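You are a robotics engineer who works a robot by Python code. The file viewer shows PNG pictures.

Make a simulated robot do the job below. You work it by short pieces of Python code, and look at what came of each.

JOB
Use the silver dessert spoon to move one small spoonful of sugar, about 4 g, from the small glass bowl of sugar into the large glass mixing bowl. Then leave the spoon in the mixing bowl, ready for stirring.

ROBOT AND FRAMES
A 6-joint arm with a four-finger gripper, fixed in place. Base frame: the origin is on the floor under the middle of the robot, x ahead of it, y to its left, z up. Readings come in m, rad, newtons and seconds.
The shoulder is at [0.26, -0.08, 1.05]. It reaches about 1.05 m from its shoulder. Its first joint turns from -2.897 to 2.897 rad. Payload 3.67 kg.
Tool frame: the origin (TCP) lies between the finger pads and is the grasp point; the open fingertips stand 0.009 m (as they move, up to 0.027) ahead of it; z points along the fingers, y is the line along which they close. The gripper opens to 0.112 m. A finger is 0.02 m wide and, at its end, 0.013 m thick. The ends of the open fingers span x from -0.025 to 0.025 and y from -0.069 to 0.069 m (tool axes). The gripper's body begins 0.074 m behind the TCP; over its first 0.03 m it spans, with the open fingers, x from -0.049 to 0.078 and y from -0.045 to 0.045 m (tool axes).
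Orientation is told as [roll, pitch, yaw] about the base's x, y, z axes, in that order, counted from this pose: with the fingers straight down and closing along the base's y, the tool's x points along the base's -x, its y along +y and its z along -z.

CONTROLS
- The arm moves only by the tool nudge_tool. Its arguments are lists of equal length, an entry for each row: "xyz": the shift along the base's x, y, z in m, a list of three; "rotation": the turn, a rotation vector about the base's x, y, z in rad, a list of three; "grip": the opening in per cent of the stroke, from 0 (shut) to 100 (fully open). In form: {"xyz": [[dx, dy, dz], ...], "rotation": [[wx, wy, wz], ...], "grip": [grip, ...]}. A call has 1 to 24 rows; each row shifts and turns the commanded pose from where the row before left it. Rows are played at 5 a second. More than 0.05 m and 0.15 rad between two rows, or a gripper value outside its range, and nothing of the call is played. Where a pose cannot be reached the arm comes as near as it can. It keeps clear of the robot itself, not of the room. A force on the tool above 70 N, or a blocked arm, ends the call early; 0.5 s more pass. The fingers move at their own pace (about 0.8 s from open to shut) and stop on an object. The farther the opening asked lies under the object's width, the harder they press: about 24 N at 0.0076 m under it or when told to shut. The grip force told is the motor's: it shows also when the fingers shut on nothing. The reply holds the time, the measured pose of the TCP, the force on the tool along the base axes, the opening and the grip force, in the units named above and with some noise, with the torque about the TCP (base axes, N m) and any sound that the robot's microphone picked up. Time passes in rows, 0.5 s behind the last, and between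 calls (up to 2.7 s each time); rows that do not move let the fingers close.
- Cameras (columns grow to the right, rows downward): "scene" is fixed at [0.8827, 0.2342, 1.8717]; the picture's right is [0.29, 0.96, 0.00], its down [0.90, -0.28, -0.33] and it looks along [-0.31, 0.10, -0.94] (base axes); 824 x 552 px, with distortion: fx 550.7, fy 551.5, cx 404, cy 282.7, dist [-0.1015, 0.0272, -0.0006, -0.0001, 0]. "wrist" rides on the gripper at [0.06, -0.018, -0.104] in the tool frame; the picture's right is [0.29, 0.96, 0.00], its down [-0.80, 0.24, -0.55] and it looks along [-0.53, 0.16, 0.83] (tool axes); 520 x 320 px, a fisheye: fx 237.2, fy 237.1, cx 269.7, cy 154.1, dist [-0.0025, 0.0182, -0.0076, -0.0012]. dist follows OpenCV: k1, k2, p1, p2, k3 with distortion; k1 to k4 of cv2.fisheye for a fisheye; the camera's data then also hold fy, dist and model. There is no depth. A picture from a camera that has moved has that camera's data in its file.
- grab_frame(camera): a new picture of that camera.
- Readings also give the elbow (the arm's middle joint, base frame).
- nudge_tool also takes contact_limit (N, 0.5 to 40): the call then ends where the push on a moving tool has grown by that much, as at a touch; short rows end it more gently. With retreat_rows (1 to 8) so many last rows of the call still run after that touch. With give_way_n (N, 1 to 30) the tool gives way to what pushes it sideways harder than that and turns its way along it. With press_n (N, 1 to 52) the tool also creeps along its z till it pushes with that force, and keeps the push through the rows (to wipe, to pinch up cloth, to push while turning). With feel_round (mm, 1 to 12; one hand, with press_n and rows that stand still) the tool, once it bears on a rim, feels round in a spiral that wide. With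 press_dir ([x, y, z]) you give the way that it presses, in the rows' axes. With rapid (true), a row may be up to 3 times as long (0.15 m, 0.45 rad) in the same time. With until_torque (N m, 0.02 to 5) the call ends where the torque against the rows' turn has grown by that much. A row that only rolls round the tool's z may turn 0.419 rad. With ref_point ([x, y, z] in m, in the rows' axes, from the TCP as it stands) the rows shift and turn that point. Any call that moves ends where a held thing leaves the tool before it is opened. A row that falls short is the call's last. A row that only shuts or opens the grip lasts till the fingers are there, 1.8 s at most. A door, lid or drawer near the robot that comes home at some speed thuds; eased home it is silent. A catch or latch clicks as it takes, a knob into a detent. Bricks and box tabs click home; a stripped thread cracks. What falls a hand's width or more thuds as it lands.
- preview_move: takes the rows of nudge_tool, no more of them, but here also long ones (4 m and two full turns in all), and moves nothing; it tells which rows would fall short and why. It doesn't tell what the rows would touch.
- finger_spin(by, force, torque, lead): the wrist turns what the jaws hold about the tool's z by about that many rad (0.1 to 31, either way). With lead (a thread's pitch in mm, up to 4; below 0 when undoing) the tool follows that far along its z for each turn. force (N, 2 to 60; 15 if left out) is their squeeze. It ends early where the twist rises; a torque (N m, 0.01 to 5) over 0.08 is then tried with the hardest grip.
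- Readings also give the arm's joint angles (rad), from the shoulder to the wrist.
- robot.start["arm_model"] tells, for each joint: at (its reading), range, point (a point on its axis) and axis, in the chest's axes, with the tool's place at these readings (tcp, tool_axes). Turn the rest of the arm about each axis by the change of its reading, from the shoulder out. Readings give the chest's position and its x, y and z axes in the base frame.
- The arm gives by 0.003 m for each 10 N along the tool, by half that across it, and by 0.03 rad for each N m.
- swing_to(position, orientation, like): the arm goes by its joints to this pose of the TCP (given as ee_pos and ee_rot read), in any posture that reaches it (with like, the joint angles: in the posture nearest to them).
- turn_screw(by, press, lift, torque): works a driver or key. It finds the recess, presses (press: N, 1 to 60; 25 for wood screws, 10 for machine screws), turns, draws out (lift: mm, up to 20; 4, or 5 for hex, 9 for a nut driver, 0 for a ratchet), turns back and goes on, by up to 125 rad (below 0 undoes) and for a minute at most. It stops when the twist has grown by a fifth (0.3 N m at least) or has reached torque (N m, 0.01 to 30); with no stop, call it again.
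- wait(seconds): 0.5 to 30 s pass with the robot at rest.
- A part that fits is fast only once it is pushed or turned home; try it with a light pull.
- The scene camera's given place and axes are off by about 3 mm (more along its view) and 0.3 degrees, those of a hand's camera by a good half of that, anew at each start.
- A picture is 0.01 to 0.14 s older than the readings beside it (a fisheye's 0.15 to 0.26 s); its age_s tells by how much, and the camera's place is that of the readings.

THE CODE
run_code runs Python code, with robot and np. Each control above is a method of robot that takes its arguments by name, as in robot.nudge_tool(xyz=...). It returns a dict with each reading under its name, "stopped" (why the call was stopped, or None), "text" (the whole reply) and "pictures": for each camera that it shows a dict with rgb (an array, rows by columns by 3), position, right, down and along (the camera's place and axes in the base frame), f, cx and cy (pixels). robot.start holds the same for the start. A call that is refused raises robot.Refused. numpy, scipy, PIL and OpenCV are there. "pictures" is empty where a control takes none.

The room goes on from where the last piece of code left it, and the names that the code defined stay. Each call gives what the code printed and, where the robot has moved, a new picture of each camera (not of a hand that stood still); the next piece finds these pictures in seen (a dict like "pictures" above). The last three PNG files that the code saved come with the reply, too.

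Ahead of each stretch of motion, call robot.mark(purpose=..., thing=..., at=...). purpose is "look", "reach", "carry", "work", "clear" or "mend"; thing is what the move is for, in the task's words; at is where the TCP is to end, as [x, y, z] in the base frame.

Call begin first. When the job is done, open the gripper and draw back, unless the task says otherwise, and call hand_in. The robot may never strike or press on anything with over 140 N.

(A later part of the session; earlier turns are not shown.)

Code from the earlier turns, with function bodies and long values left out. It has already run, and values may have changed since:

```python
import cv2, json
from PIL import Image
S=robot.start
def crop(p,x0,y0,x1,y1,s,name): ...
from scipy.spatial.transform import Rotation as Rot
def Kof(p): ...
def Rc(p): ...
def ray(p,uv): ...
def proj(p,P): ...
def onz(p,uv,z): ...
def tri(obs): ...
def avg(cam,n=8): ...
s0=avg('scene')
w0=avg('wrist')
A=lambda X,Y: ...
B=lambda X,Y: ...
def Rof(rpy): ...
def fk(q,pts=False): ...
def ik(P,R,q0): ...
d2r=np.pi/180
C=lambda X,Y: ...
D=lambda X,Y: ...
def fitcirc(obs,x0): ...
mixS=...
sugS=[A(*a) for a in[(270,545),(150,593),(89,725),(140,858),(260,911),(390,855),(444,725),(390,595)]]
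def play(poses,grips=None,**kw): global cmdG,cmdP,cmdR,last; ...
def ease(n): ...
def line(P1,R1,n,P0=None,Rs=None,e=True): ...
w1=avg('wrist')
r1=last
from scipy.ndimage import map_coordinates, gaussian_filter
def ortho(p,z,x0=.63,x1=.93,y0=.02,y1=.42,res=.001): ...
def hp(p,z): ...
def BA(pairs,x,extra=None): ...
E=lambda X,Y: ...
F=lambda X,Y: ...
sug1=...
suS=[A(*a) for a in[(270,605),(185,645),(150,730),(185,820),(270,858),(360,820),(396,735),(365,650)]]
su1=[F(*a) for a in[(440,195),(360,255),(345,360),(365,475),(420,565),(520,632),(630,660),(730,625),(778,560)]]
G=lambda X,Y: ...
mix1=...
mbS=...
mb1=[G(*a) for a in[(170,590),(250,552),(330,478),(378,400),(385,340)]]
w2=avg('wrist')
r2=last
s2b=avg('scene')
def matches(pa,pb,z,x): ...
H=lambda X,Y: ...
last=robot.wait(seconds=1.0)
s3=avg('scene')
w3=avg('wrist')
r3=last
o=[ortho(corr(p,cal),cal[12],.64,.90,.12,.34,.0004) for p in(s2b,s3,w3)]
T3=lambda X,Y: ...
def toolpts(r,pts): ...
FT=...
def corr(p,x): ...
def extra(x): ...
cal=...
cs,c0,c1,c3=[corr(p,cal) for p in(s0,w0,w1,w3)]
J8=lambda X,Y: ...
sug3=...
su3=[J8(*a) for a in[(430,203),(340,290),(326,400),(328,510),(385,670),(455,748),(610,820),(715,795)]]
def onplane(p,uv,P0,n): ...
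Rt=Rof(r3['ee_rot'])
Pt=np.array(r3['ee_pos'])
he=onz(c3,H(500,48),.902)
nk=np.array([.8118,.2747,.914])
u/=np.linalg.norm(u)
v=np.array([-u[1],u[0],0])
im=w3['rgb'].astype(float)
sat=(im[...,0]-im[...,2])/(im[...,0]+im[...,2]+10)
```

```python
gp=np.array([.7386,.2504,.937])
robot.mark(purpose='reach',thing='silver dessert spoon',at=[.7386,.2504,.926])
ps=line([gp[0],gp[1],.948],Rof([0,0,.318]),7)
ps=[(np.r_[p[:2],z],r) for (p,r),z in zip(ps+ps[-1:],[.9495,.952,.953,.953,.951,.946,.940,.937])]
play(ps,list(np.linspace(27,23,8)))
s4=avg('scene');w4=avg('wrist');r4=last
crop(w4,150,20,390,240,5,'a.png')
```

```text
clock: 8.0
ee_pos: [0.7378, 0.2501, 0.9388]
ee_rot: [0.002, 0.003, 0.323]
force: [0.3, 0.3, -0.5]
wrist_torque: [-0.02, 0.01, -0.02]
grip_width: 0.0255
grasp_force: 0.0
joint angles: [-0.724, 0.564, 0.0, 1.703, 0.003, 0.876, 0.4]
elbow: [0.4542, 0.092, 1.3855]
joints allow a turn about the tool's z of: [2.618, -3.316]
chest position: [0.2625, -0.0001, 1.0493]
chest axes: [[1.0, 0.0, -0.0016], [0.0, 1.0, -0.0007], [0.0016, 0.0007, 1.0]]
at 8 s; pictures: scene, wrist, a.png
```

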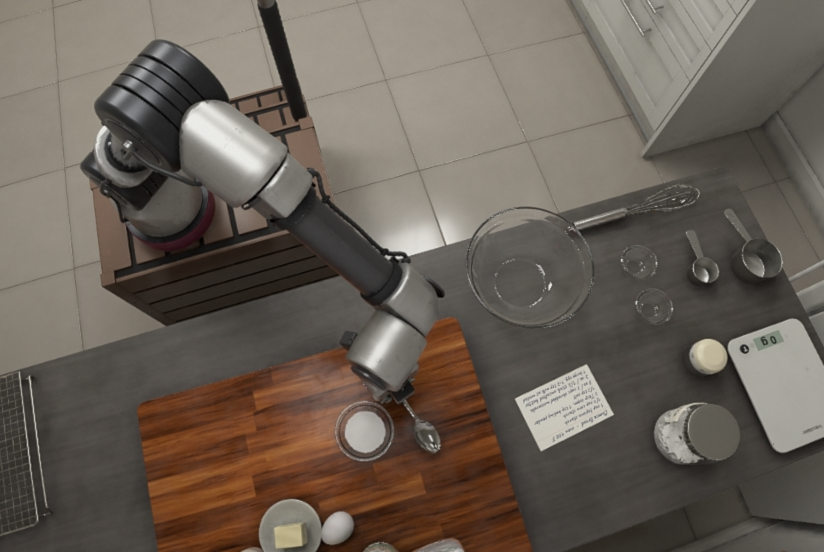

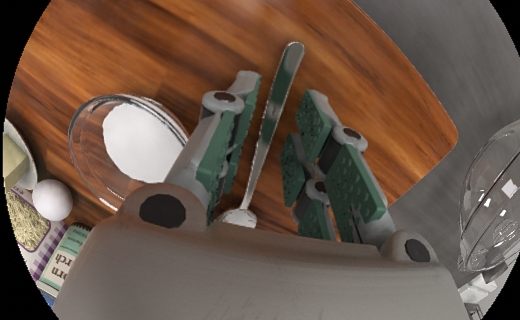

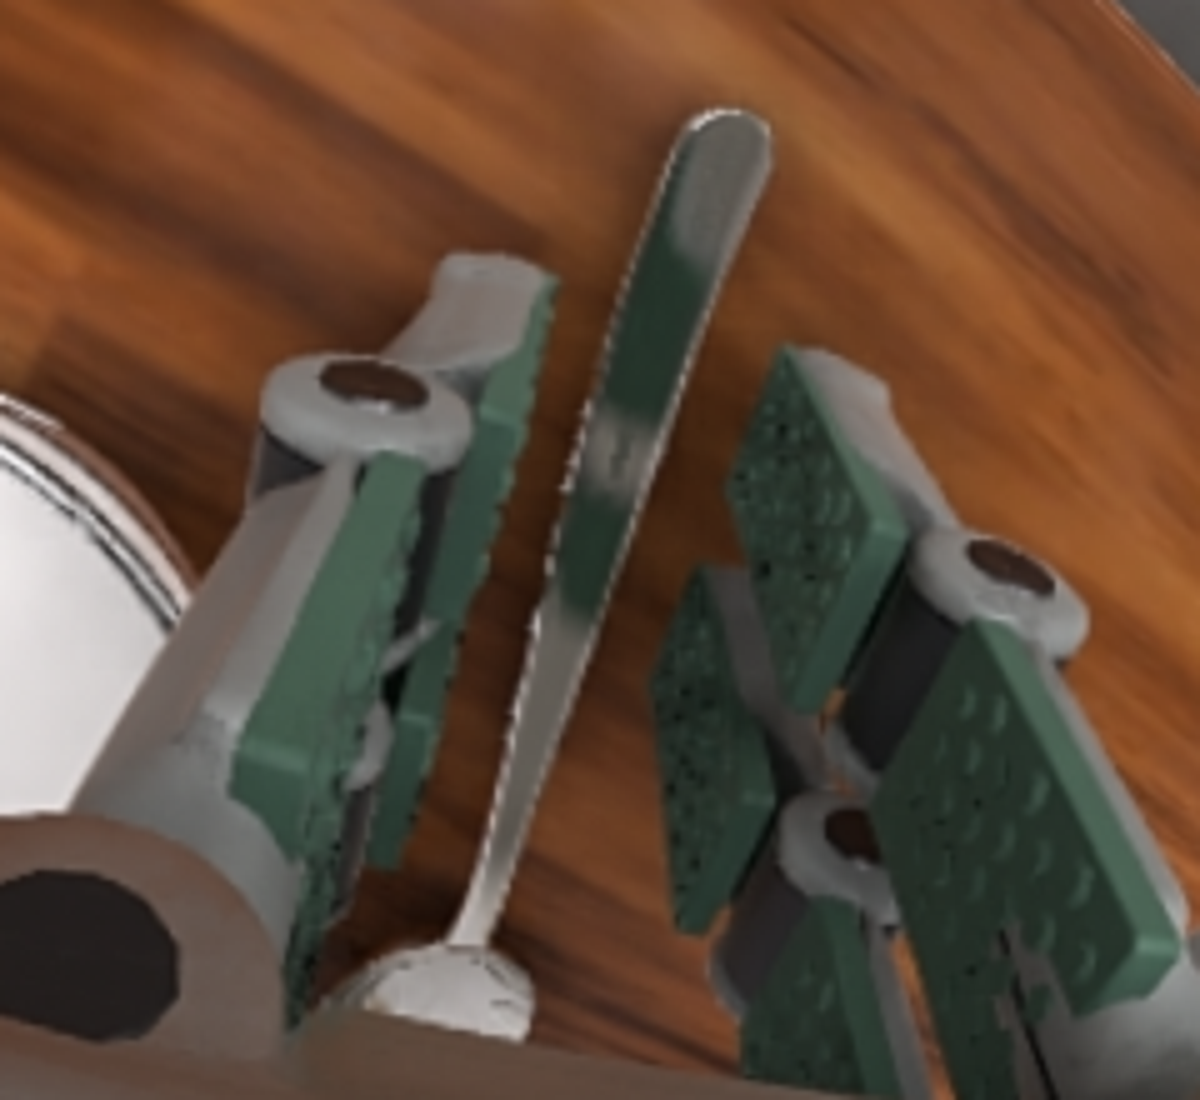

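```python
K5=lambda X,Y:np.array([150+X/5-.5,20+Y/5-.5]);c4=corr(w4,cal)
Rt=Rof(r4['ee_rot']);Pt=np.array(r4['ee_pos'])
for uv,z in[(K5(737,108),.902),(K5(625,430),.9035),(K5(575,620),.9065),(K5(468,943),.914)]:
    P=onz(c4,uv,z);print(P,(P-Pt)@Rt)
Rg=Rof([0,0,.316])
play(line([.7388,.2504,.9205],Rg,7,e=False),contact_limit=2.5)
```

```text
[0.6924 0.2347 0.902 ] [ 0.0478 -0.0003  0.0369]
[0.7322 0.2477 0.9035] [ 0.0059 -0.0005  0.0353]
[0.7569 0.2575 0.9065] [-0.0206  0.0009  0.0322]
[0.8108 0.2747 0.914 ] [-0.0771  0.0002  0.0246]
clock: 9.8
ee_pos: [0.7377, 0.2503, 0.9279]
ee_rot: [0.0, 0.002, 0.319]
force: [-0.6, -0.3, 2.1]
wrist_torque: [-0.01, 0.01, 0.04]
grip_width: 0.0255
grasp_force: 0.1
joint angles: [-0.726, 0.578, 0.0, 1.712, 0.002, 0.852, 0.405]
elbow: [0.4581, 0.0997, 1.3851]
joints allow a turn about the tool's z of: [2.618, -3.316]
chest position: [0.2625, -0.0001, 1.0493]
chest axes: [[1.0, 0.0, -0.0015], [0.0, 1.0, -0.0006], [0.0015, 0.0006, 1.0]]
stopped in row 6: the force on the tool changed by as much as was asked; the commanded pose now lies on the row's line, as far along as the tool got
at 10 s; pictures: scene, wrist
```

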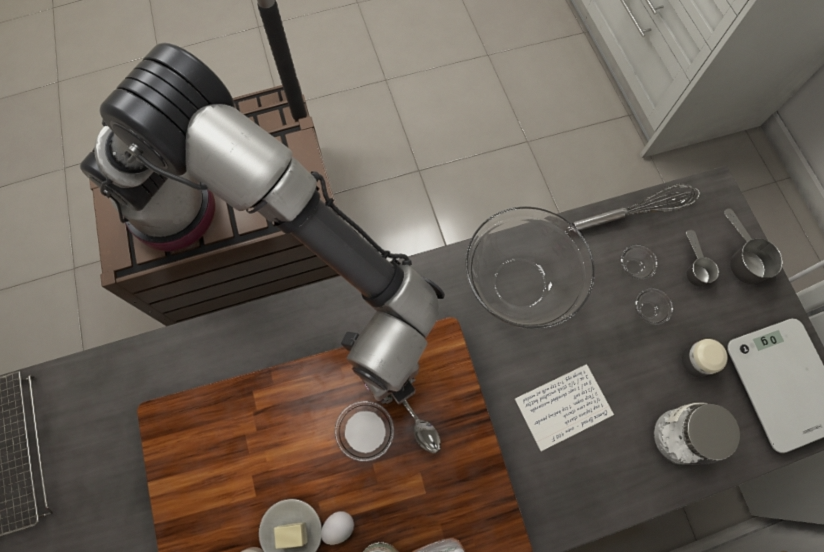

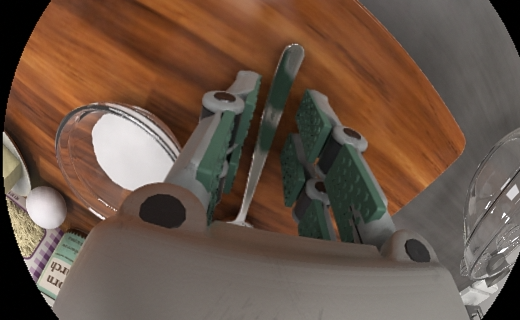

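```python
w5=avg('wrist');s5=avg('scene');r5=last
cmdP=np.array([.7387,.2504,.9279]);cmdR=Rof([0,0,.317])
P=cmdP+[0,0,.0009]
play([(P,cmdR)]*3,[16,0,0])
w6=avg('wrist');s6=avg('scene');r6=last
crop(w6,150,20,390,240,5,'a.png');crop(s6,320,310,520,480,6,'b.png')
```

```text
clock: 11.1
ee_pos: [0.7367, 0.2495, 0.9279]
ee_rot: [0.0, 0.006, 0.321]
force: [0.1, 1.1, -0.2]
mean force: [-0.37, -0.03, -0.21]
wrist_torque: [-0.01, 0.04, 0.0]
grip_width: 0.0117
grasp_force: 24.1
joint angles: [-0.724, 0.578, 0.0, 1.71, 0.002, 0.859, 0.403]
elbow: [0.4578, 0.0965, 1.3854]
joints allow a turn about the tool's z of: [2.618, -3.316]
chest position: [0.2625, -0.0001, 1.0493]
chest axes: [[1.0, 0.0, -0.0016], [0.0, 1.0, -0.0006], [0.0016, 0.0006, 1.0]]
at 11 s; pictures: scene, wrist, a.png, b.png
```

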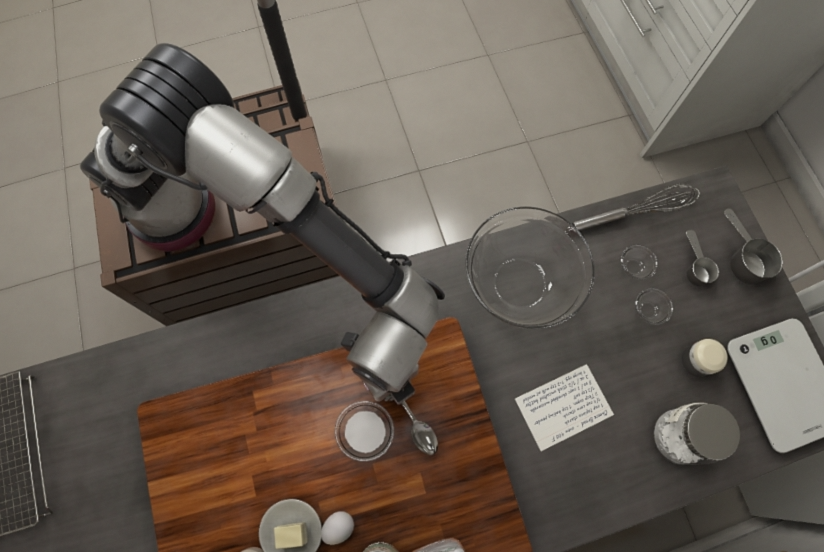

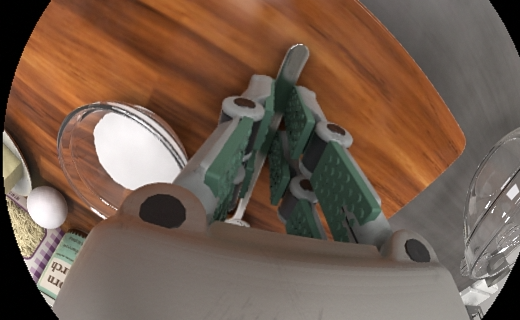

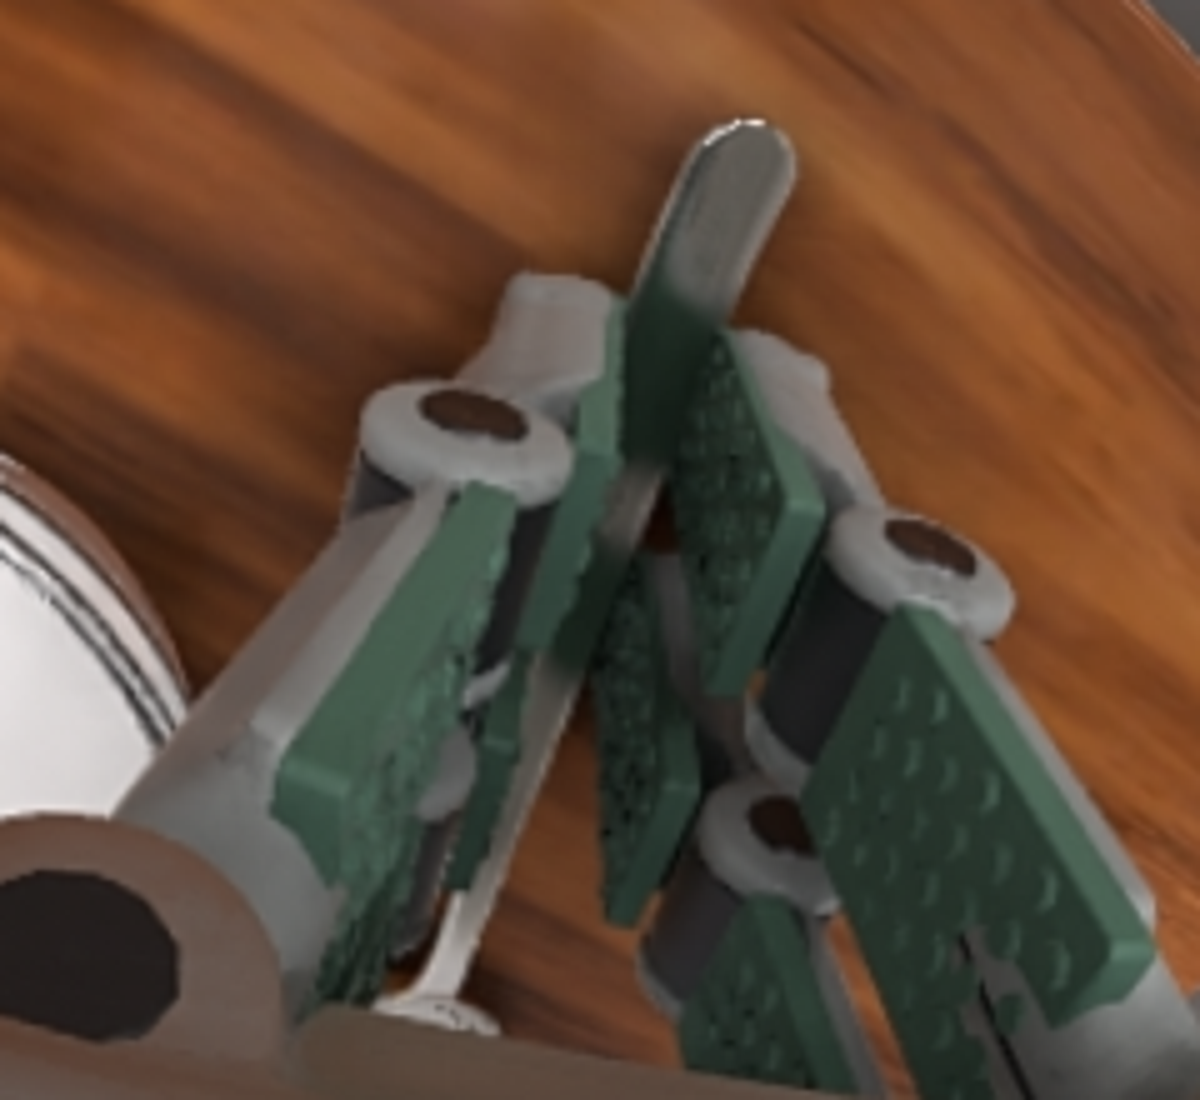

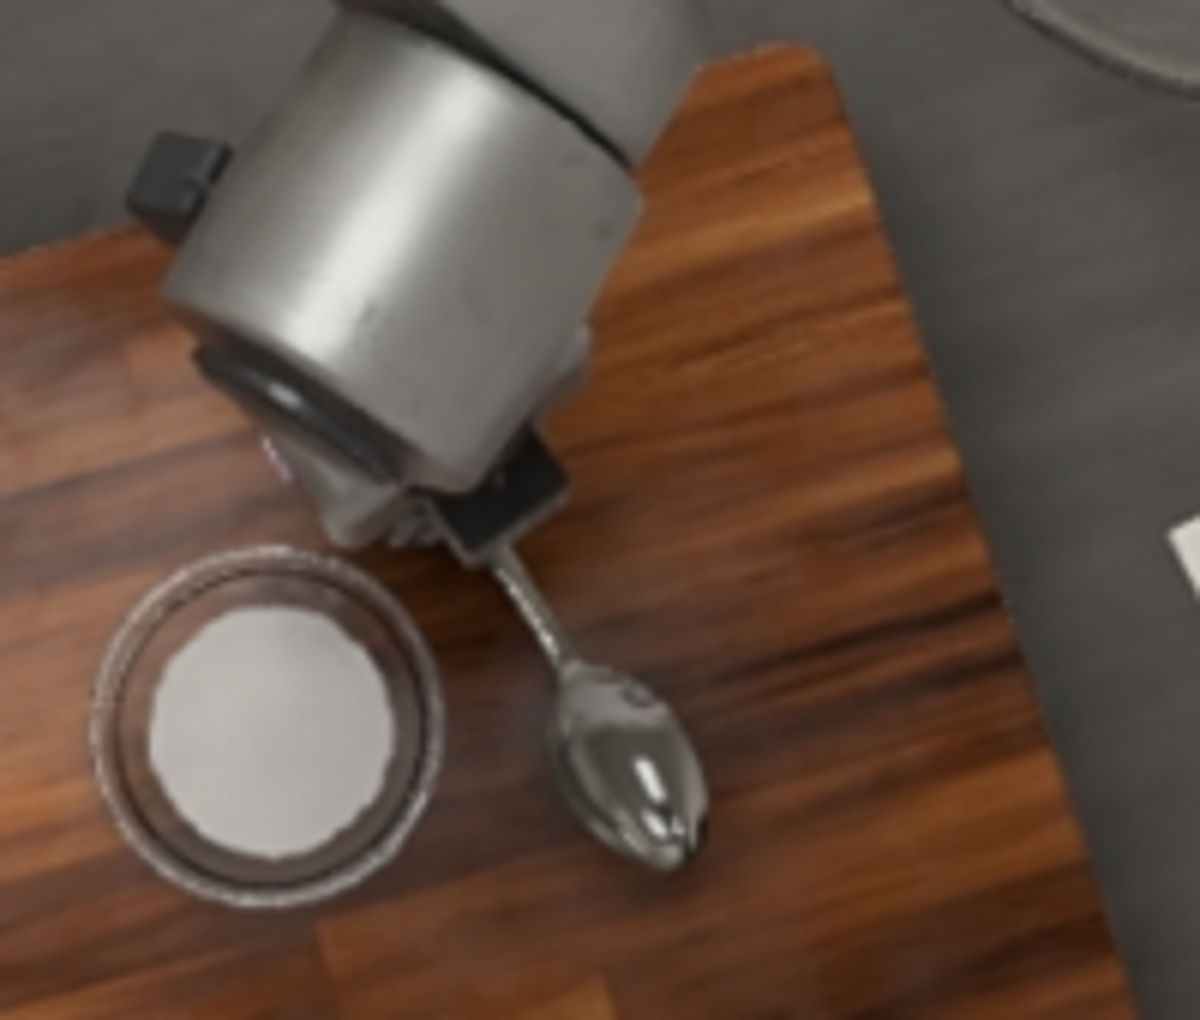

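```python
w4['vid']=3;w5['vid']=4
cal=np.r_[cal[:36],np.zeros(12)]
extra2=lambda x:np.r_[extra(x),(x[12]+x[17]-.9281)/.0004]
for _ in range(2): cal=BA([(s0,w0),(s0,w1),(s0,w3),(w1,w3),(s3,w4),(s3,w5),(w3,w5)],cal,extra2)
cs,c0,c1,c3,c4,c5,c6=[corr(p,cal) for p in(s0,w0,w1,w3,w4,w5,w6)]
rim=fitcirc([(cs,sugS),(c1,sug1[:-1]),(c3,sug3[:-3])],[.8,.19,.94,.05]);print('rim',rim)
su=fitcirc([(cs,suS),(c1,su1),(c3,su3)],[.8,.19,.92,.035]);print('sugar',su)
mr=fitcirc([(cs,mixS),(c1,mix1)],[.63,.55,.96,.1]);mb=fitcirc([(cs,mbS),(c1,mb1)],[.63,.55,.87,.05]);print(mr,mb)
for n,a,b,c in [('hend',A(453,167),D(752,150),E(408,96)),('neck',A(787,436),D(877,522),E(291,778)),('tip',A(949,586),D(920,657),E(255,988))]:
    print('old',n,tri([(cs,a),(c0,b),(c1,c)]))
print('paper',tri([(cs,(515,399)),(c0,B(676,421)),(c1,T3(812,599))]))
sil=[J8(*a) for a in[(440,102),(540,145),(630,215),(710,305),(765,385),(805,470),(824,560),(815,680),(797,770),(765,910)]]
for z in np.arange(0,.042,.004):
    print('%.3f %.4f'%(z,np.linalg.norm(onz(c3,sil,cal[12]+z)[:,:2]-rim[0][:2],axis=1).min()))
sil=[G(*a) for a in[(60,225),(150,183),(260,153),(400,140),(520,155),(620,180)]]
for z in np.arange(.86,.965,.01):
    print('%.3f %.4f'%(z,np.linalg.norm(onz(c1,sil,z)[:,:2]-mr[0][:2],axis=1).min()))
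Rt=Rof(r6['ee_rot']);Pt=np.array(r6['ee_pos'])
print('neck',(tri([(cs,A(568,666)),(c6,K5(432,995))])[0]-Pt)@Rt,'hend',(onz(c6,K5(760,121),cal[12]+.003)-Pt)@Rt)
outl=[A(*a) for a in[(568,666),(552,705),(550,760),(572,810),(620,852),(668,872),(690,858),(708,815),(698,755),(665,700),(620,670)]]
print((onz(cs,outl,cal[12]+.015)-Pt)@Rt)
crop(w5,50,90,200,230,7,'a.png')
```

```text
[ 0.13 -0.16  0.15 -0.31  0.28 -0.24 -0.23  0.16] 0.89
[ 0.03  0.06  0.    0.06 -0.22  0.08 -0.05  0.04] 0.94
[-0.01 -0.02 -0.22 -0.23  0.27  0.42 -0.01  0.04] 0.89
[ 0.05 -0.17 -0.32  0.1   0.22 -0.34 -0.04 -0.17] 0.93
[ 0.59 -0.45 -0.2   0.66 -1.02 -1.13  0.08  0.02] 0.85
[ 0.81 -0.38  0.04 -1.31 -1.27 -0.9   0.08  0.12] 0.89
[ 0.6  -0.83 -0.31 -1.08  1.22  1.66  0.1  -0.32] 0.91
[25, 25, 25, 25, 25, 25, 25]
[-0.0022  0.0025  0.0014 -0.0039 -0.0012  0.0031 -0.0011  0.0003  0.0009 -0.0027  0.0034 -0.0024  0.8983  0.0017 -0.0011  0.008   0.0268  0.0295  0.0001
  0.0001 -0.0001 -0.0003  0.     -0.0005 -0.0005  0.      0.0007  0.0003  0.0002 -0.0004 -0.      0.0001 -0.0001 -0.0002 -0.0003  0.0004 -0.0001 -0.0004
 -0.0006  0.0003 -0.0001  0.0003  0.001   0.0001  0.     -0.0002  0.0003 -0.0001] 0.5409888225511152
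[0.003  0.0035 0.0037 0.0036 0.003  0.0024 0.0004 0.0007 0.0012 0.0009 0.0012 0.0019 0.0013 0.0037 0.002  0.0011 0.0014 0.0013 0.0003 0.0003 0.0003 0.0006
 0.0007 0.0007 0.0003 0.0002 0.0005 0.0007 0.0007 0.0007 0.0003 0.0002 0.0003 0.0007 0.0007 0.0007 0.0003 0.0003 0.0004 0.0007 0.0007 0.0007 0.0004 0.0002
 0.0003 0.0007 0.0007 0.0006]
[ 0.06 -0.13  0.15 -0.24  0.27 -0.22 -0.18  0.15] 0.89
[-0.01  0.14 -0.    0.01 -0.11  0.12 -0.08  0.06] 0.94
[ 0.04  0.04 -0.25 -0.1   0.37  0.36 -0.09  0.05] 0.88
[ 0.13 -0.19 -0.37  0.15  0.19 -0.42 -0.11 -0.19] 0.92
[ 0.03 -0.05 -0.2   0.09 -0.63 -0.56 -0.01  0.03] 0.85
[ 0.15  0.01  0.07 -0.8  -1.15 -0.8   0.03  0.29] 0.88
[-0.15 -0.44 -0.21 -0.25  0.68  1.36  0.1  -0.21] 0.91
[25, 25, 25, 25, 25, 25, 25]
[-0.0026  0.0029  0.0014 -0.0035 -0.001   0.0025 -0.001   0.0004  0.0009 -0.0023  0.0032 -0.0025  0.8983  0.0019 -0.0014  0.008   0.0268  0.0295  0.0001
  0.0001 -0.0001 -0.0005  0.     -0.0006 -0.0005 -0.      0.001   0.0003  0.0002 -0.0005 -0.      0.0001 -0.0002 -0.0001 -0.0002  0.0009 -0.0001 -0.0004
 -0.0005  0.0003 -0.0001  0.0005  0.0012  0.0001  0.0001 -0.0001  0.0003 -0.0002] 0.5477824273321982
[0.003  0.0036 0.0037 0.0037 0.0031 0.0023 0.0004 0.0007 0.0012 0.0009 0.0012 0.0019 0.0013 0.0037 0.002  0.0012 0.0014 0.0013 0.0003 0.0003 0.0003 0.0007
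 0.0006 0.0008 0.0003 0.0002 0.0005 0.0007 0.0007 0.0007 0.0003 0.0002 0.0003 0.0006 0.0006 0.0008 0.0003 0.0003 0.0004 0.0007 0.0007 0.0008 0.0003 0.0002
 0.0003 0.0006 0.0007 0.0006]
rim (array([0.8053, 0.1849, 0.9397, 0.0492]), np.float64(0.005924975858607635))
sugar (array([0.8048, 0.1841, 0.9142, 0.0345]), np.float64(0.0013650532457746348))
(array([0.6186, 0.544 , 0.9592, 0.1164]), np.float64(0.003932770960187584)) (array([0.6178, 0.5465, 0.8593, 0.0504]), np.float64(0.0016355115593769814))
old hend (array([0.6614, 0.2802, 0.9017]), [array([-0.2,  0.2]), array([-0.1,  0. ]), array([0.7, 0.2])])
old neck (array([0.7684, 0.3494, 0.9152]), [array([ 0.1, -0.1]), array([ 0., -0.]), array([-0.3, -0.1])])
old tip (array([0.8219, 0.3814, 0.9134]), [array([ 0.7, -0.7]), array([ 0.1, -0.2]), array([-1.4, -0.1])])
paper (array([0.8257, 0.4593, 0.8559]), [array([ 0.2, -0. ]), array([-0.2,  0.2]), array([ 0.3, -0.3])])
0.000 0.0242
0.004 0.0275
0.008 0.0308
0.012 0.0342
0.016 0.0377
0.020 0.0407
0.024 0.0429
0.028 0.0451
0.032 0.0474
0.036 0.0488
0.040 0.0506
0.860 0.0637
0.870 0.0716
0.880 0.0794
0.890 0.0865
0.900 0.0933
0.910 0.0992
0.920 0.1034
0.930 0.1080
0.940 0.1118
0.950 0.1166
0.960 0.1224
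neck [-0.0779 -0.0043  0.0105] hend [0.048  0.0024 0.0269]
[[-0.0777 -0.0048  0.0141]
 [-0.0839 -0.0148  0.0141]
 [-0.0959 -0.0241  0.014 ]
 [-0.1106 -0.027   0.0139]
 [-0.1277 -0.0228  0.0138]
 [-0.1398 -0.0151  0.0138]
 [-0.1404 -0.0079  0.0137]
 [-0.1339  0.0031  0.0138]
 [-0.119   0.0106  0.0139]
 [-0.1013  0.012   0.014 ]
 [-0.0872  0.0065  0.0141]]
at 11 s; pictures: a.png
```

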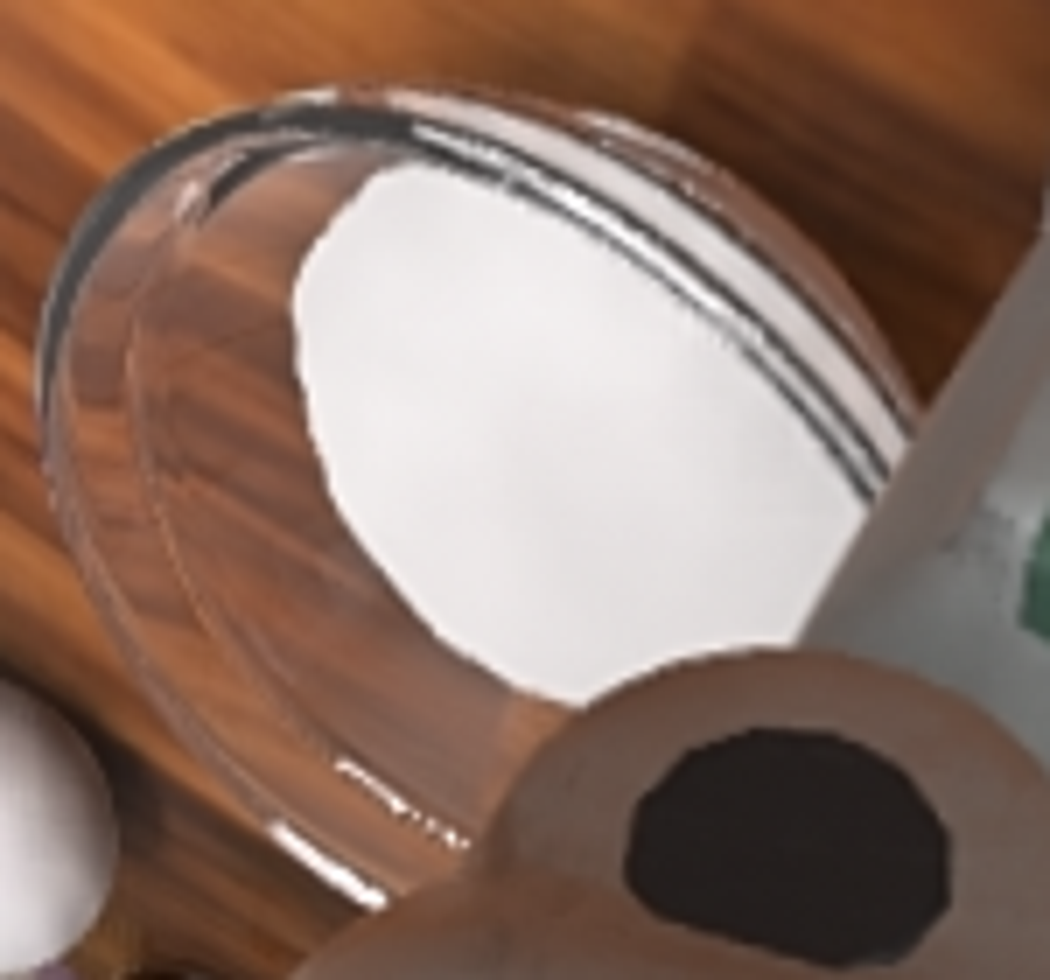

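```python
zb=cal[12]
ho=np.array([.6614,.2802,0]);uo=np.array([.8425,.5388,0])
print('side height',[onplane(c1,E(274,880),ho+uo*s,uo)[2]-zb for s in(.153,.157,.161)])
# spoon frame: origin tip, x forward, z up as it lay
tipT=np.array([-.141,-.0105,.0142])
Rs6=Rot.from_euler('z',r6['ee_rot'][2]-4.6*d2r).as_matrix();Rts=Rof(r6['ee_rot']).T@Rs6
def pose(tip,yaw,pit,roll=0):
    Rs=Rot.from_euler('xyz',[roll*d2r,pit*d2r,yaw*d2r]).as_matrix();R=Rs@Rts.T
    return np.array(tip)-R@tipT,R
def spoonpose(r):
    R=Rof(r['ee_rot']);return np.array(r['ee_pos'])+R@tipT,Rot.from_matrix(R@Rts).as_euler('xyz')/d2r
pts=[]
for rho in np.linspace(0,1,12):
    for a in np.linspace(0,2*np.pi,40):
        x=-.0315+.0315*rho*np.cos(a);y=.019*rho*np.sin(a)*(1-.1*rho*np.cos(a))
        pts.append([x,y,-.0153*(1-rho**2)**.85-x*.02])
for x in np.linspace(-.063,-.189,60):
    for y in(-.004,.004):pts.append([x,y,np.interp(x,[-.189,-.12,-.063],[-.015,-.008,-.001])])
for x in np.linspace(-.115,-.167,12):
    for y in np.linspace(-.02,.02,5):pts.append([x,y,-.0155])
SP=np.array(pts)
from matplotlib.path import Path as MP
from scipy.spatial import cKDTree
def mksdf(poly):
    poly=np.array(poly);dense=np.concatenate([np.linspace(poly[i],poly[i+1],120) for i in range(len(poly)-1)]);T=cKDTree(dense);mp=MP(poly)
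    return lambda rz:T.query(rz)[0]*np.where(mp.contains_points(rz),-1,1)
prof=[(-.001,.004),(.022,.004),(.027,.008),(.031,.012),(.0345,.016),(.0372,.02),(.0395,.024),(.0415,.028),(.043,.032),(.0445,.036),(.0455,.0414),(.0495,.0414),(.0495,-.02),(-.001,-.02)]
sdf=mksdf(prof)
def clr(r,h,pit):
    Q=SP@Rot.from_euler('y',pit*d2r).as_matrix().T+[r,0,h];d=sdf(np.c_[np.hypot(Q[:,0],Q[:,1]),Q[:,2]]);return d.min()
for pit in(58,52,46,40,35,30,25,20,15,10,5,0):
    row=[]
    for r in np.arange(-.016,.042,.004):
        hs=[h for h in np.arange(.004,.062,.001) if clr(r,h,pit)>.0015]
        row.append('%3d'%round(hs[0]*1000) if hs else '  -')
    print('%2d'%pit,' '.join(row))
print('r ',' '.join('%3d'%round(r*1000) for r in np.arange(-.016,.042,.004)))
SB=np.array([.8050,.1844,zb]);MB=np.array([.6183,.545,.8605])
for yaw in(-20,-30,-40):
    for nm,tip,pit in(('sug',SB+[0,0,.02],56),('mix0',MB+[.02,-.01,.13],0),('mixpour',MB+[0,0,.04],72)):
        print(yaw,nm,ik(*pose(tip,yaw,pit),[-.8,.7,0,1.3,.6,1.4,1.]))
```

```text
side height [np.float64(0.01850755632804124), np.float64(0.014465015579482543), np.float64(0.010422474830923734)]
Traceback (most recent call last):
  File "code18", line 23, in <module>
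    from matplotlib.path import Path as MP
ModuleNotFoundError: No module named 'matplotlib'
at 11 s; pictures: none, as the robot has not moved
```

```python
from scipy.spatial import cKDTree
def inpoly(poly,Q):
    ins=np.zeros(len(Q),bool)
    for a,b in zip(poly,np.roll(poly,-1,0)):
        if a[1]!=b[1]: ins^=((a[1]>Q[:,1])!=(b[1]>Q[:,1]))&(Q[:,0]<(b[0]-a[0])*(Q[:,1]-a[1])/(b[1]-a[1])+a[0])
    return ins
def mksdf(poly):
    poly=np.array(poly);dense=np.concatenate([np.linspace(poly[i],poly[i+1],120) for i in range(len(poly)-1)]);T=cKDTree(dense)
    return lambda rz:T.query(rz)[0]*np.where(inpoly(poly,rz),-1,1)
prof=[(-.001,.004),(.022,.004),(.027,.008),(.031,.012),(.0345,.016),(.0372,.02),(.0395,.024),(.0415,.028),(.043,.032),(.0445,.036),(.0455,.0414),(.0495,.0414),(.0495,-.02),(-.001,-.02)]
sdf=mksdf(prof)
def clr(r,h,pit):
    Q=SP@Rot.from_euler('y',pit*d2r).as_matrix().T+[r,0,h];d=sdf(np.c_[np.hypot(Q[:,0],Q[:,1]),Q[:,2]]);return d.min()
for pit in(58,52,46,40,35,30,25,20,15,10,5,0):
    row=[]
    for r in np.arange(-.016,.042,.004):
        hs=next((h for h in np.arange(.004,.062,.001) if clr(r,h,pit)>.0015),None)
        row.append('%3d'%round(hs*1000) if hs else '  -')
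    print('%2d'%pit,' '.join(row))
print('r ',' '.join('%3d'%round(r*1000) for r in np.arange(-.016,.042,.004)))
SB=np.array([.8050,.1844,zb]);MB=np.array([.6183,.545,.8605])
for yaw in(-20,-30,-40):
    for nm,tip,pit in(('sug',SB+[0,0,.02],56),('mix0',MB+[.02,-.01,.13],0),('mixpour',MB+[0,0,.04],72)):
        print(yaw,nm,ik(*pose(tip,yaw,pit),[-.8,.7,0,1.3,.6,1.4,1.]))
```

```text
58  25  17   6   6   6   6   6   6   6   6   8  12  16  21  29
52  30  25  17   6   6   6   6   6   6   6   8  12  16  21  29
46  34  30  25  18   6   6   6   6   6   6   8  12  16  21  29
40  38  35  31  26  18   7   7   7   7   7   8  12  16  21  29
35  40  38  35  31  26  18   8   8   8   8   8  12  16  21  29
30  43  41  39  35  31  25  17  12  10   9   9  12  16  21  29
25  46  44  42  39  36  32  26  18  16  15  14  12  16  21  29
20  48  47  45  43  40  37  32  25  22  21  20  19  19  21  29
15  50  50  48  46  44  41  37  33  28  27  27  26  26  25  29
10  53  52  51  50  48  45  42  38  33  33  33  33  33  32  32
 5  55  55  54  53  51  49  47  43  39  39  39  39  40  40  40
 0  58  58  57  56  55  53  50  48  45  45  46  46  46  47  48
r  -16 -12  -8  -4   0   4   8  12  16  20  24  28  32  36  40
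-20 sug (array([-0.3949,  0.848 ,  0.    ,  1.0541,  0.6615,  1.9814,  0.6925]), np.float64(4.945504704591471e-09))
-20 mix0 (array([-1.3131,  0.7989,  0.    ,  1.0739,  0.0063,  1.2686,  1.5799]), np.float64(5.964834982440424e-13))
-20 mixpour (array([-0.8318,  1.1669,  0.    ,  0.5198,  1.1993,  1.9021,  1.2505]), np.float64(3.071351206710372e-09))
-30 sug (array([-0.3673,  0.8082,  0.    ,  1.1206,  0.7441,  1.8716,  0.7866]), np.float64(3.666594716498466e-09))
-30 mix0 (array([-1.3073,  0.878 ,  0.    ,  0.9224,  0.006 ,  1.34  ,  1.7492]), np.float64(6.660770872729557e-11))
-30 mixpour (array([-0.8172,  1.0408,  0.    ,  0.782 ,  1.2118,  1.7065,  1.1779]), np.float64(8.57165102625957e-12))
-40 sug (array([-0.343 ,  0.765 ,  0.    ,  1.195 ,  0.8181,  1.7509,  0.8663]), np.float64(1.5385538287854626e-09))
-40 mix0 (array([-1.2964,  0.9724,  0.    ,  0.7371,  0.0057,  1.4299,  1.9134]), np.float64(1.2113523592848397e-08))
-40 mixpour (array([-0.8062,  0.9431,  0.    ,  0.9816,  1.2588,  1.5256,  1.1334]), np.float64(1.025805631710905e-09))
at 11 s; pictures: none, as the robot has not moved
```

```python
from scipy.interpolate import PchipInterpolator
def spath(keys,ts,n,e=True):
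    f=PchipInterpolator(ts,np.array(keys,float));tt=ease(n) if e else np.arange(1,n+1)/n
    return [pose(k[:3],*k[3:]) for k in f(ts[0]+tt*(ts[-1]-ts[0]))]
def cur():
    e=Rot.from_matrix(cmdR@Rts).as_euler('xyz')/d2r;return np.r_[cmdP+cmdR@tipT,e[2],e[1],e[0]]
YAW=-30;ud=np.array([np.cos(YAW*d2r),np.sin(YAW*d2r),0])
def sk(r,h,pit): return np.r_[SB+ud*r+[0,0,h],YAW,pit,0]
k0=cur();print(k0)
robot.mark(purpose='carry',thing='silver dessert spoon',at=pose(sk(-.012,.034,56)[:3],YAW,56)[0].round(4).tolist())
play(spath([k0,k0+[0,0,.03,0,0,0],k0+[-.003,-.015,.07,-8,8,0]],[0,.4,1],7))
w7=avg('wrist');s7=avg('scene');r7=last
def overlay(p,r,box,s,name,extraP=None):
    c=corr(p,cal);t,e=spoonpose(r);Rs=Rot.from_euler('xyz',e*d2r).as_matrix()
    Q=np.r_[SP[440:480],SP[480:600:6]]@Rs.T+t
    if extraP is not None: Q=np.r_[Q,extraP]
    im=np.array(Image.fromarray(p['rgb']).crop(box).resize(((box[2]-box[0])*s,(box[3]-box[1])*s),Image.BICUBIC))
    for uv in proj(c,Q): cv2.circle(im,tuple(int(a) for a in((uv+.5-box[:2])*s).round()),2,(0,255,0),-1)
    Image.fromarray(im).save(name)
crop(w7,150,20,390,240,5,'a.png');overlay(s7,r7,(320,360,470,480),8,'b.png')
```

```text
[ 0.8759  0.2844  0.9146 13.5627 -0.3427  0.0276]
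clock: 13.0
ee_pos: [0.733, 0.2543, 1.0173]
ee_rot: [0.011, 0.142, 0.178]
force: [-0.8, 0.4, 0.2]
wrist_torque: [0.01, -0.02, -0.01]
grip_width: 0.0117
grasp_force: 23.8
joint angles: [-0.703, 0.539, 0.0, 1.499, 0.086, 1.218, 0.492]
elbow: [0.4517, 0.0839, 1.3957]
joints allow a turn about the tool's z of: [2.443, -3.491]
chest position: [0.2625, -0.0001, 1.0493]
chest axes: [[1.0, 0.0, -0.0016], [0.0, 1.0, -0.0007], [0.0016, 0.0007, 1.0]]
at 13 s; pictures: scene, wrist, a.png, b.png
```

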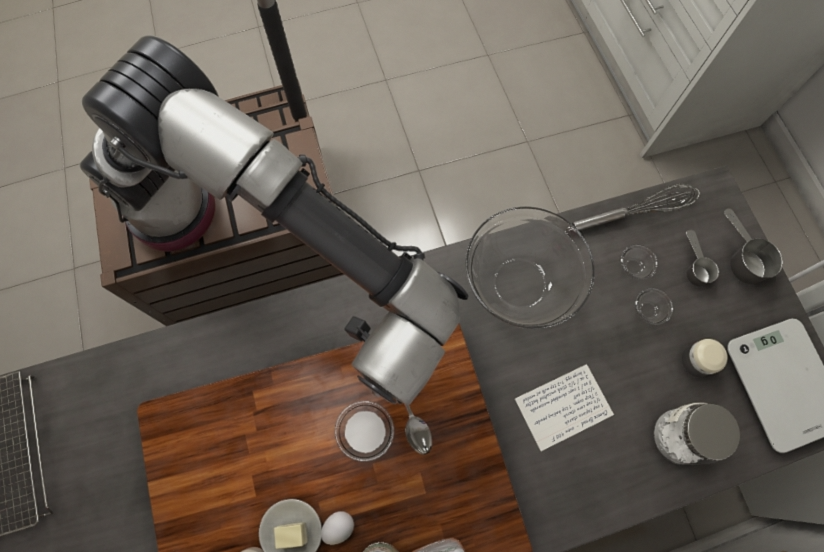

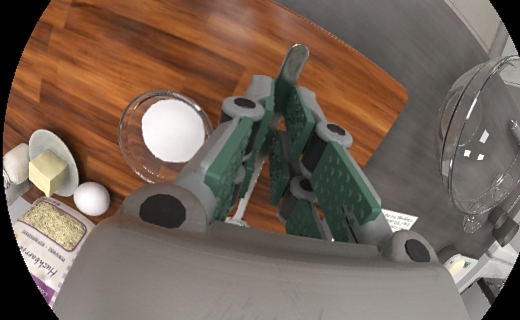

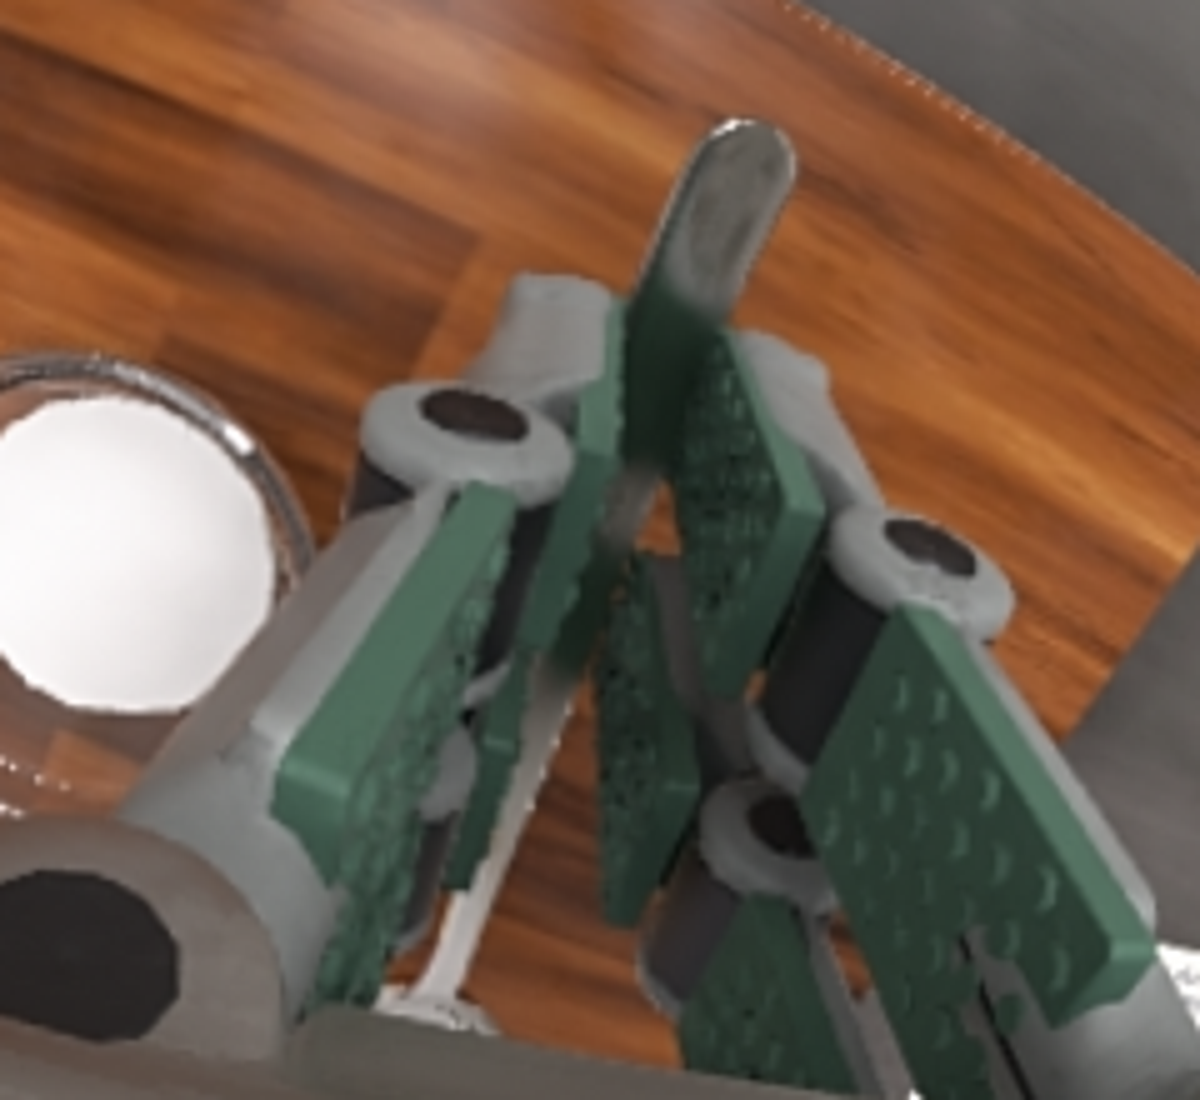

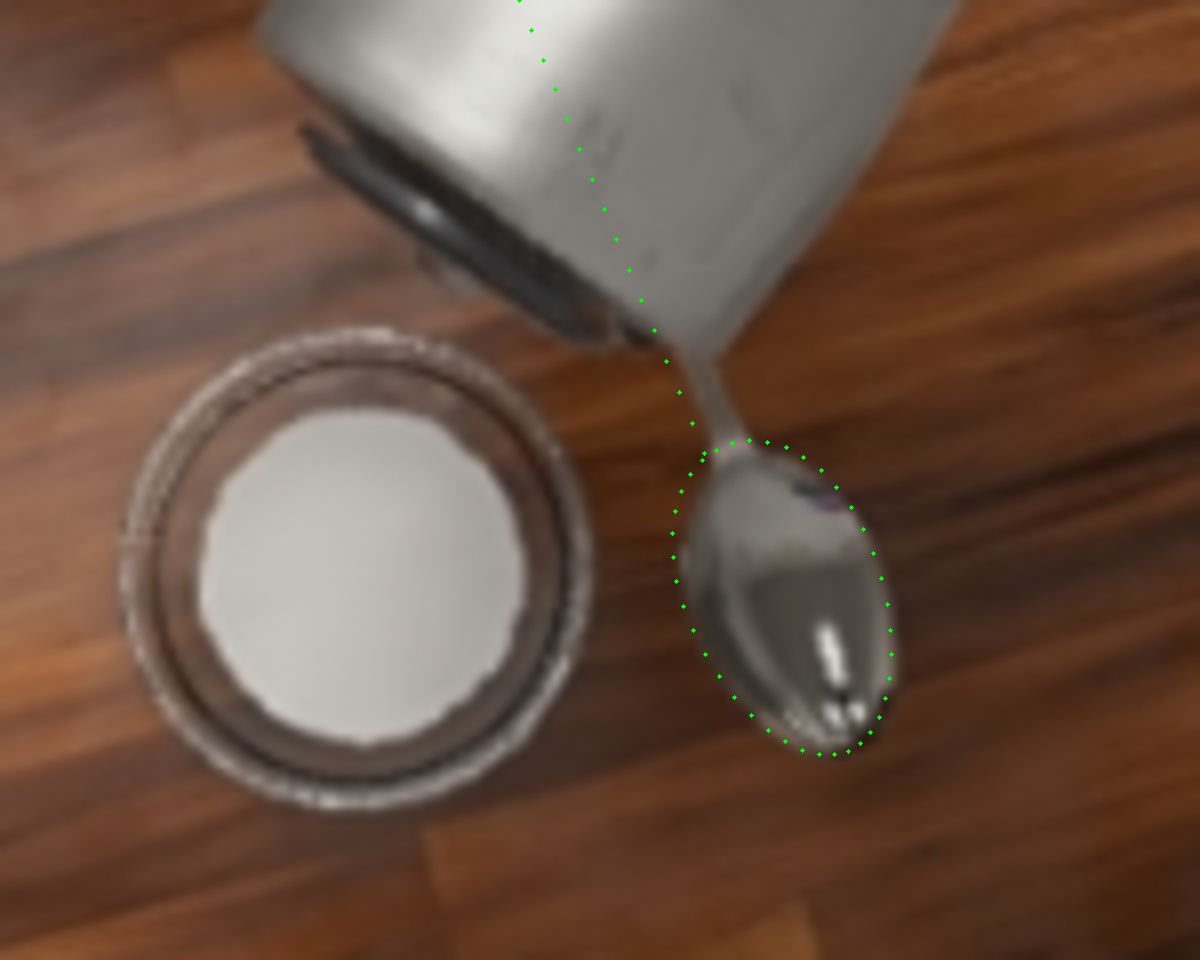

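```python
k0=cur();k2=sk(-.011,.032,56)
k1=(k0+k2)/2;k1[:2]=k0[:2]*.3+k2[:2]*.7;k1[2]=zb+.078;k1[3:]=k0[3:]*.4+k2[3:]*.6
ps=spath([k0,k1,k2],[0,.6,1],13)
def clrP(P,R,C=None,f=None):
    C=SB if C is None else C;f=f or sdf
    Q=SP@(R@Rts).T+P+R@tipT-C;return f(np.c_[np.hypot(Q[:,0],Q[:,1]),Q[:,2]]).min()
print([round(clrP(*p),4) for p in ps])
assert min(clrP(*p) for p in ps)>.004
play(ps)
w8=avg('wrist');s8=avg('scene');r8=last
def rel(r):
    t,e=spoonpose(r);d=t-SB;return np.array([d@ud,d@np.array([-ud[1],ud[0],0]),d[2]]),e
print(rel(r8))
circ=lambda C,r,h:np.array([C+[r*np.cos(a),r*np.sin(a),h] for a in np.linspace(0,6.28,60)])
overlay(w8,r8,(100,20,420,270),4,'a.png',np.r_[circ(SB,.0492,.0414),circ(SB,.0345,.016)])
```

```text
[np.float64(0.0476), np.float64(0.0456), np.float64(0.0429), np.float64(0.0402), np.float64(0.0383), np.float64(0.0374), np.float64(0.037), np.float64(0.0358), np.float64(0.0297), np.float64(0.0215), np.float64(0.0144), np.float64(0.0102), np.float64(0.0089)]
clock: 16.0
ee_pos: [0.7346, 0.222, 1.0553]
ee_rot: [0.117, 0.978, -0.384]
force: [0.4, 0.7, -0.2]
wrist_torque: [0.03, 0.03, -0.01]
grip_width: 0.0113
grasp_force: 23.8
joint angles: [-0.379, 0.77, 0.0, 1.155, 0.75, 1.866, 0.799]
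elbow: [0.561, 0.0405, 1.3256]
joints allow a turn about the tool's z of: [2.094, -3.665]
chest position: [0.2628, -0.0004, 1.0493]
chest axes: [[1.0, 0.0, -0.0018], [0.0, 1.0, -0.0003], [0.0018, 0.0003, 1.0]]
(array([-0.0131, -0.0021,  0.0315]), array([ -0.127 ,  55.9559, -30.2534]))
at 16 s; pictures: scene, wrist, a.png
```

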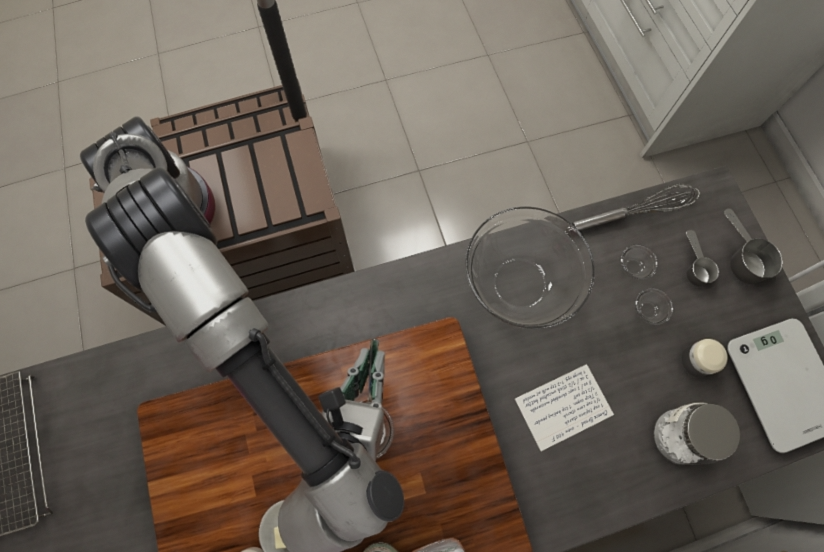

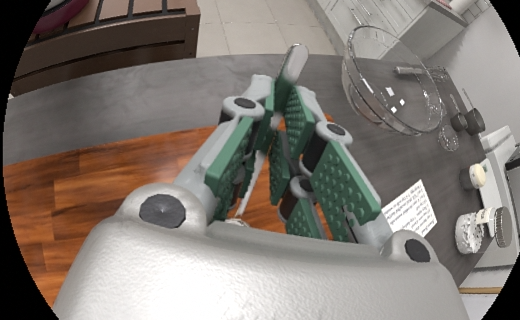

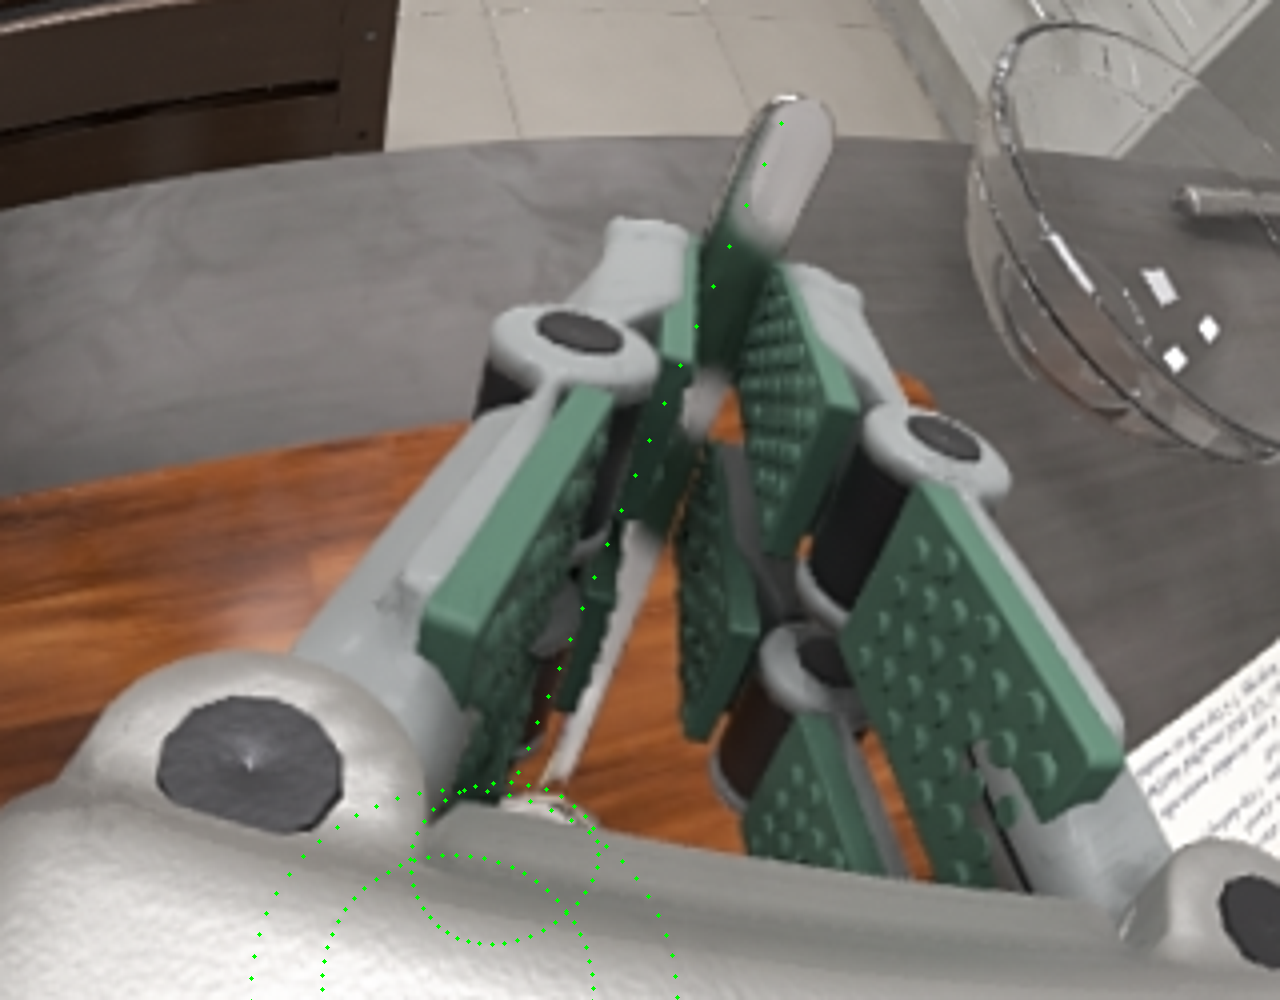

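```python
print(np.array(r8['ee_pos'])-cmdP,Rot.from_matrix(Rof(r8['ee_rot'])@cmdR.T).as_rotvec())
overlay(s8,r8,(320,320,420,470),7,'a.png',np.r_[circ(SB,.0492,.0414),toolpts(r8,[[.048,.0024,.0269],[.025,.0057,.027],[.025,-.0057,.027]])])
ims=[np.array(Image.fromarray(w['rgb']).crop((200,180,290,240)).resize((720,480),Image.BICUBIC)) for w in(w7,w8)]
Image.fromarray(np.hstack(ims)).save('b.png')
overlay(w8,r8,(320,10,470,150),7,'c.png',np.r_[circ(MB,.1164,.0987),circ(MB,.0504,0)])
```

```text
[-0.0028 -0.0004 -0.0006] [-0.0015 -0.     -0.0026]
at 16 s; pictures: a.png, b.png, c.png
```

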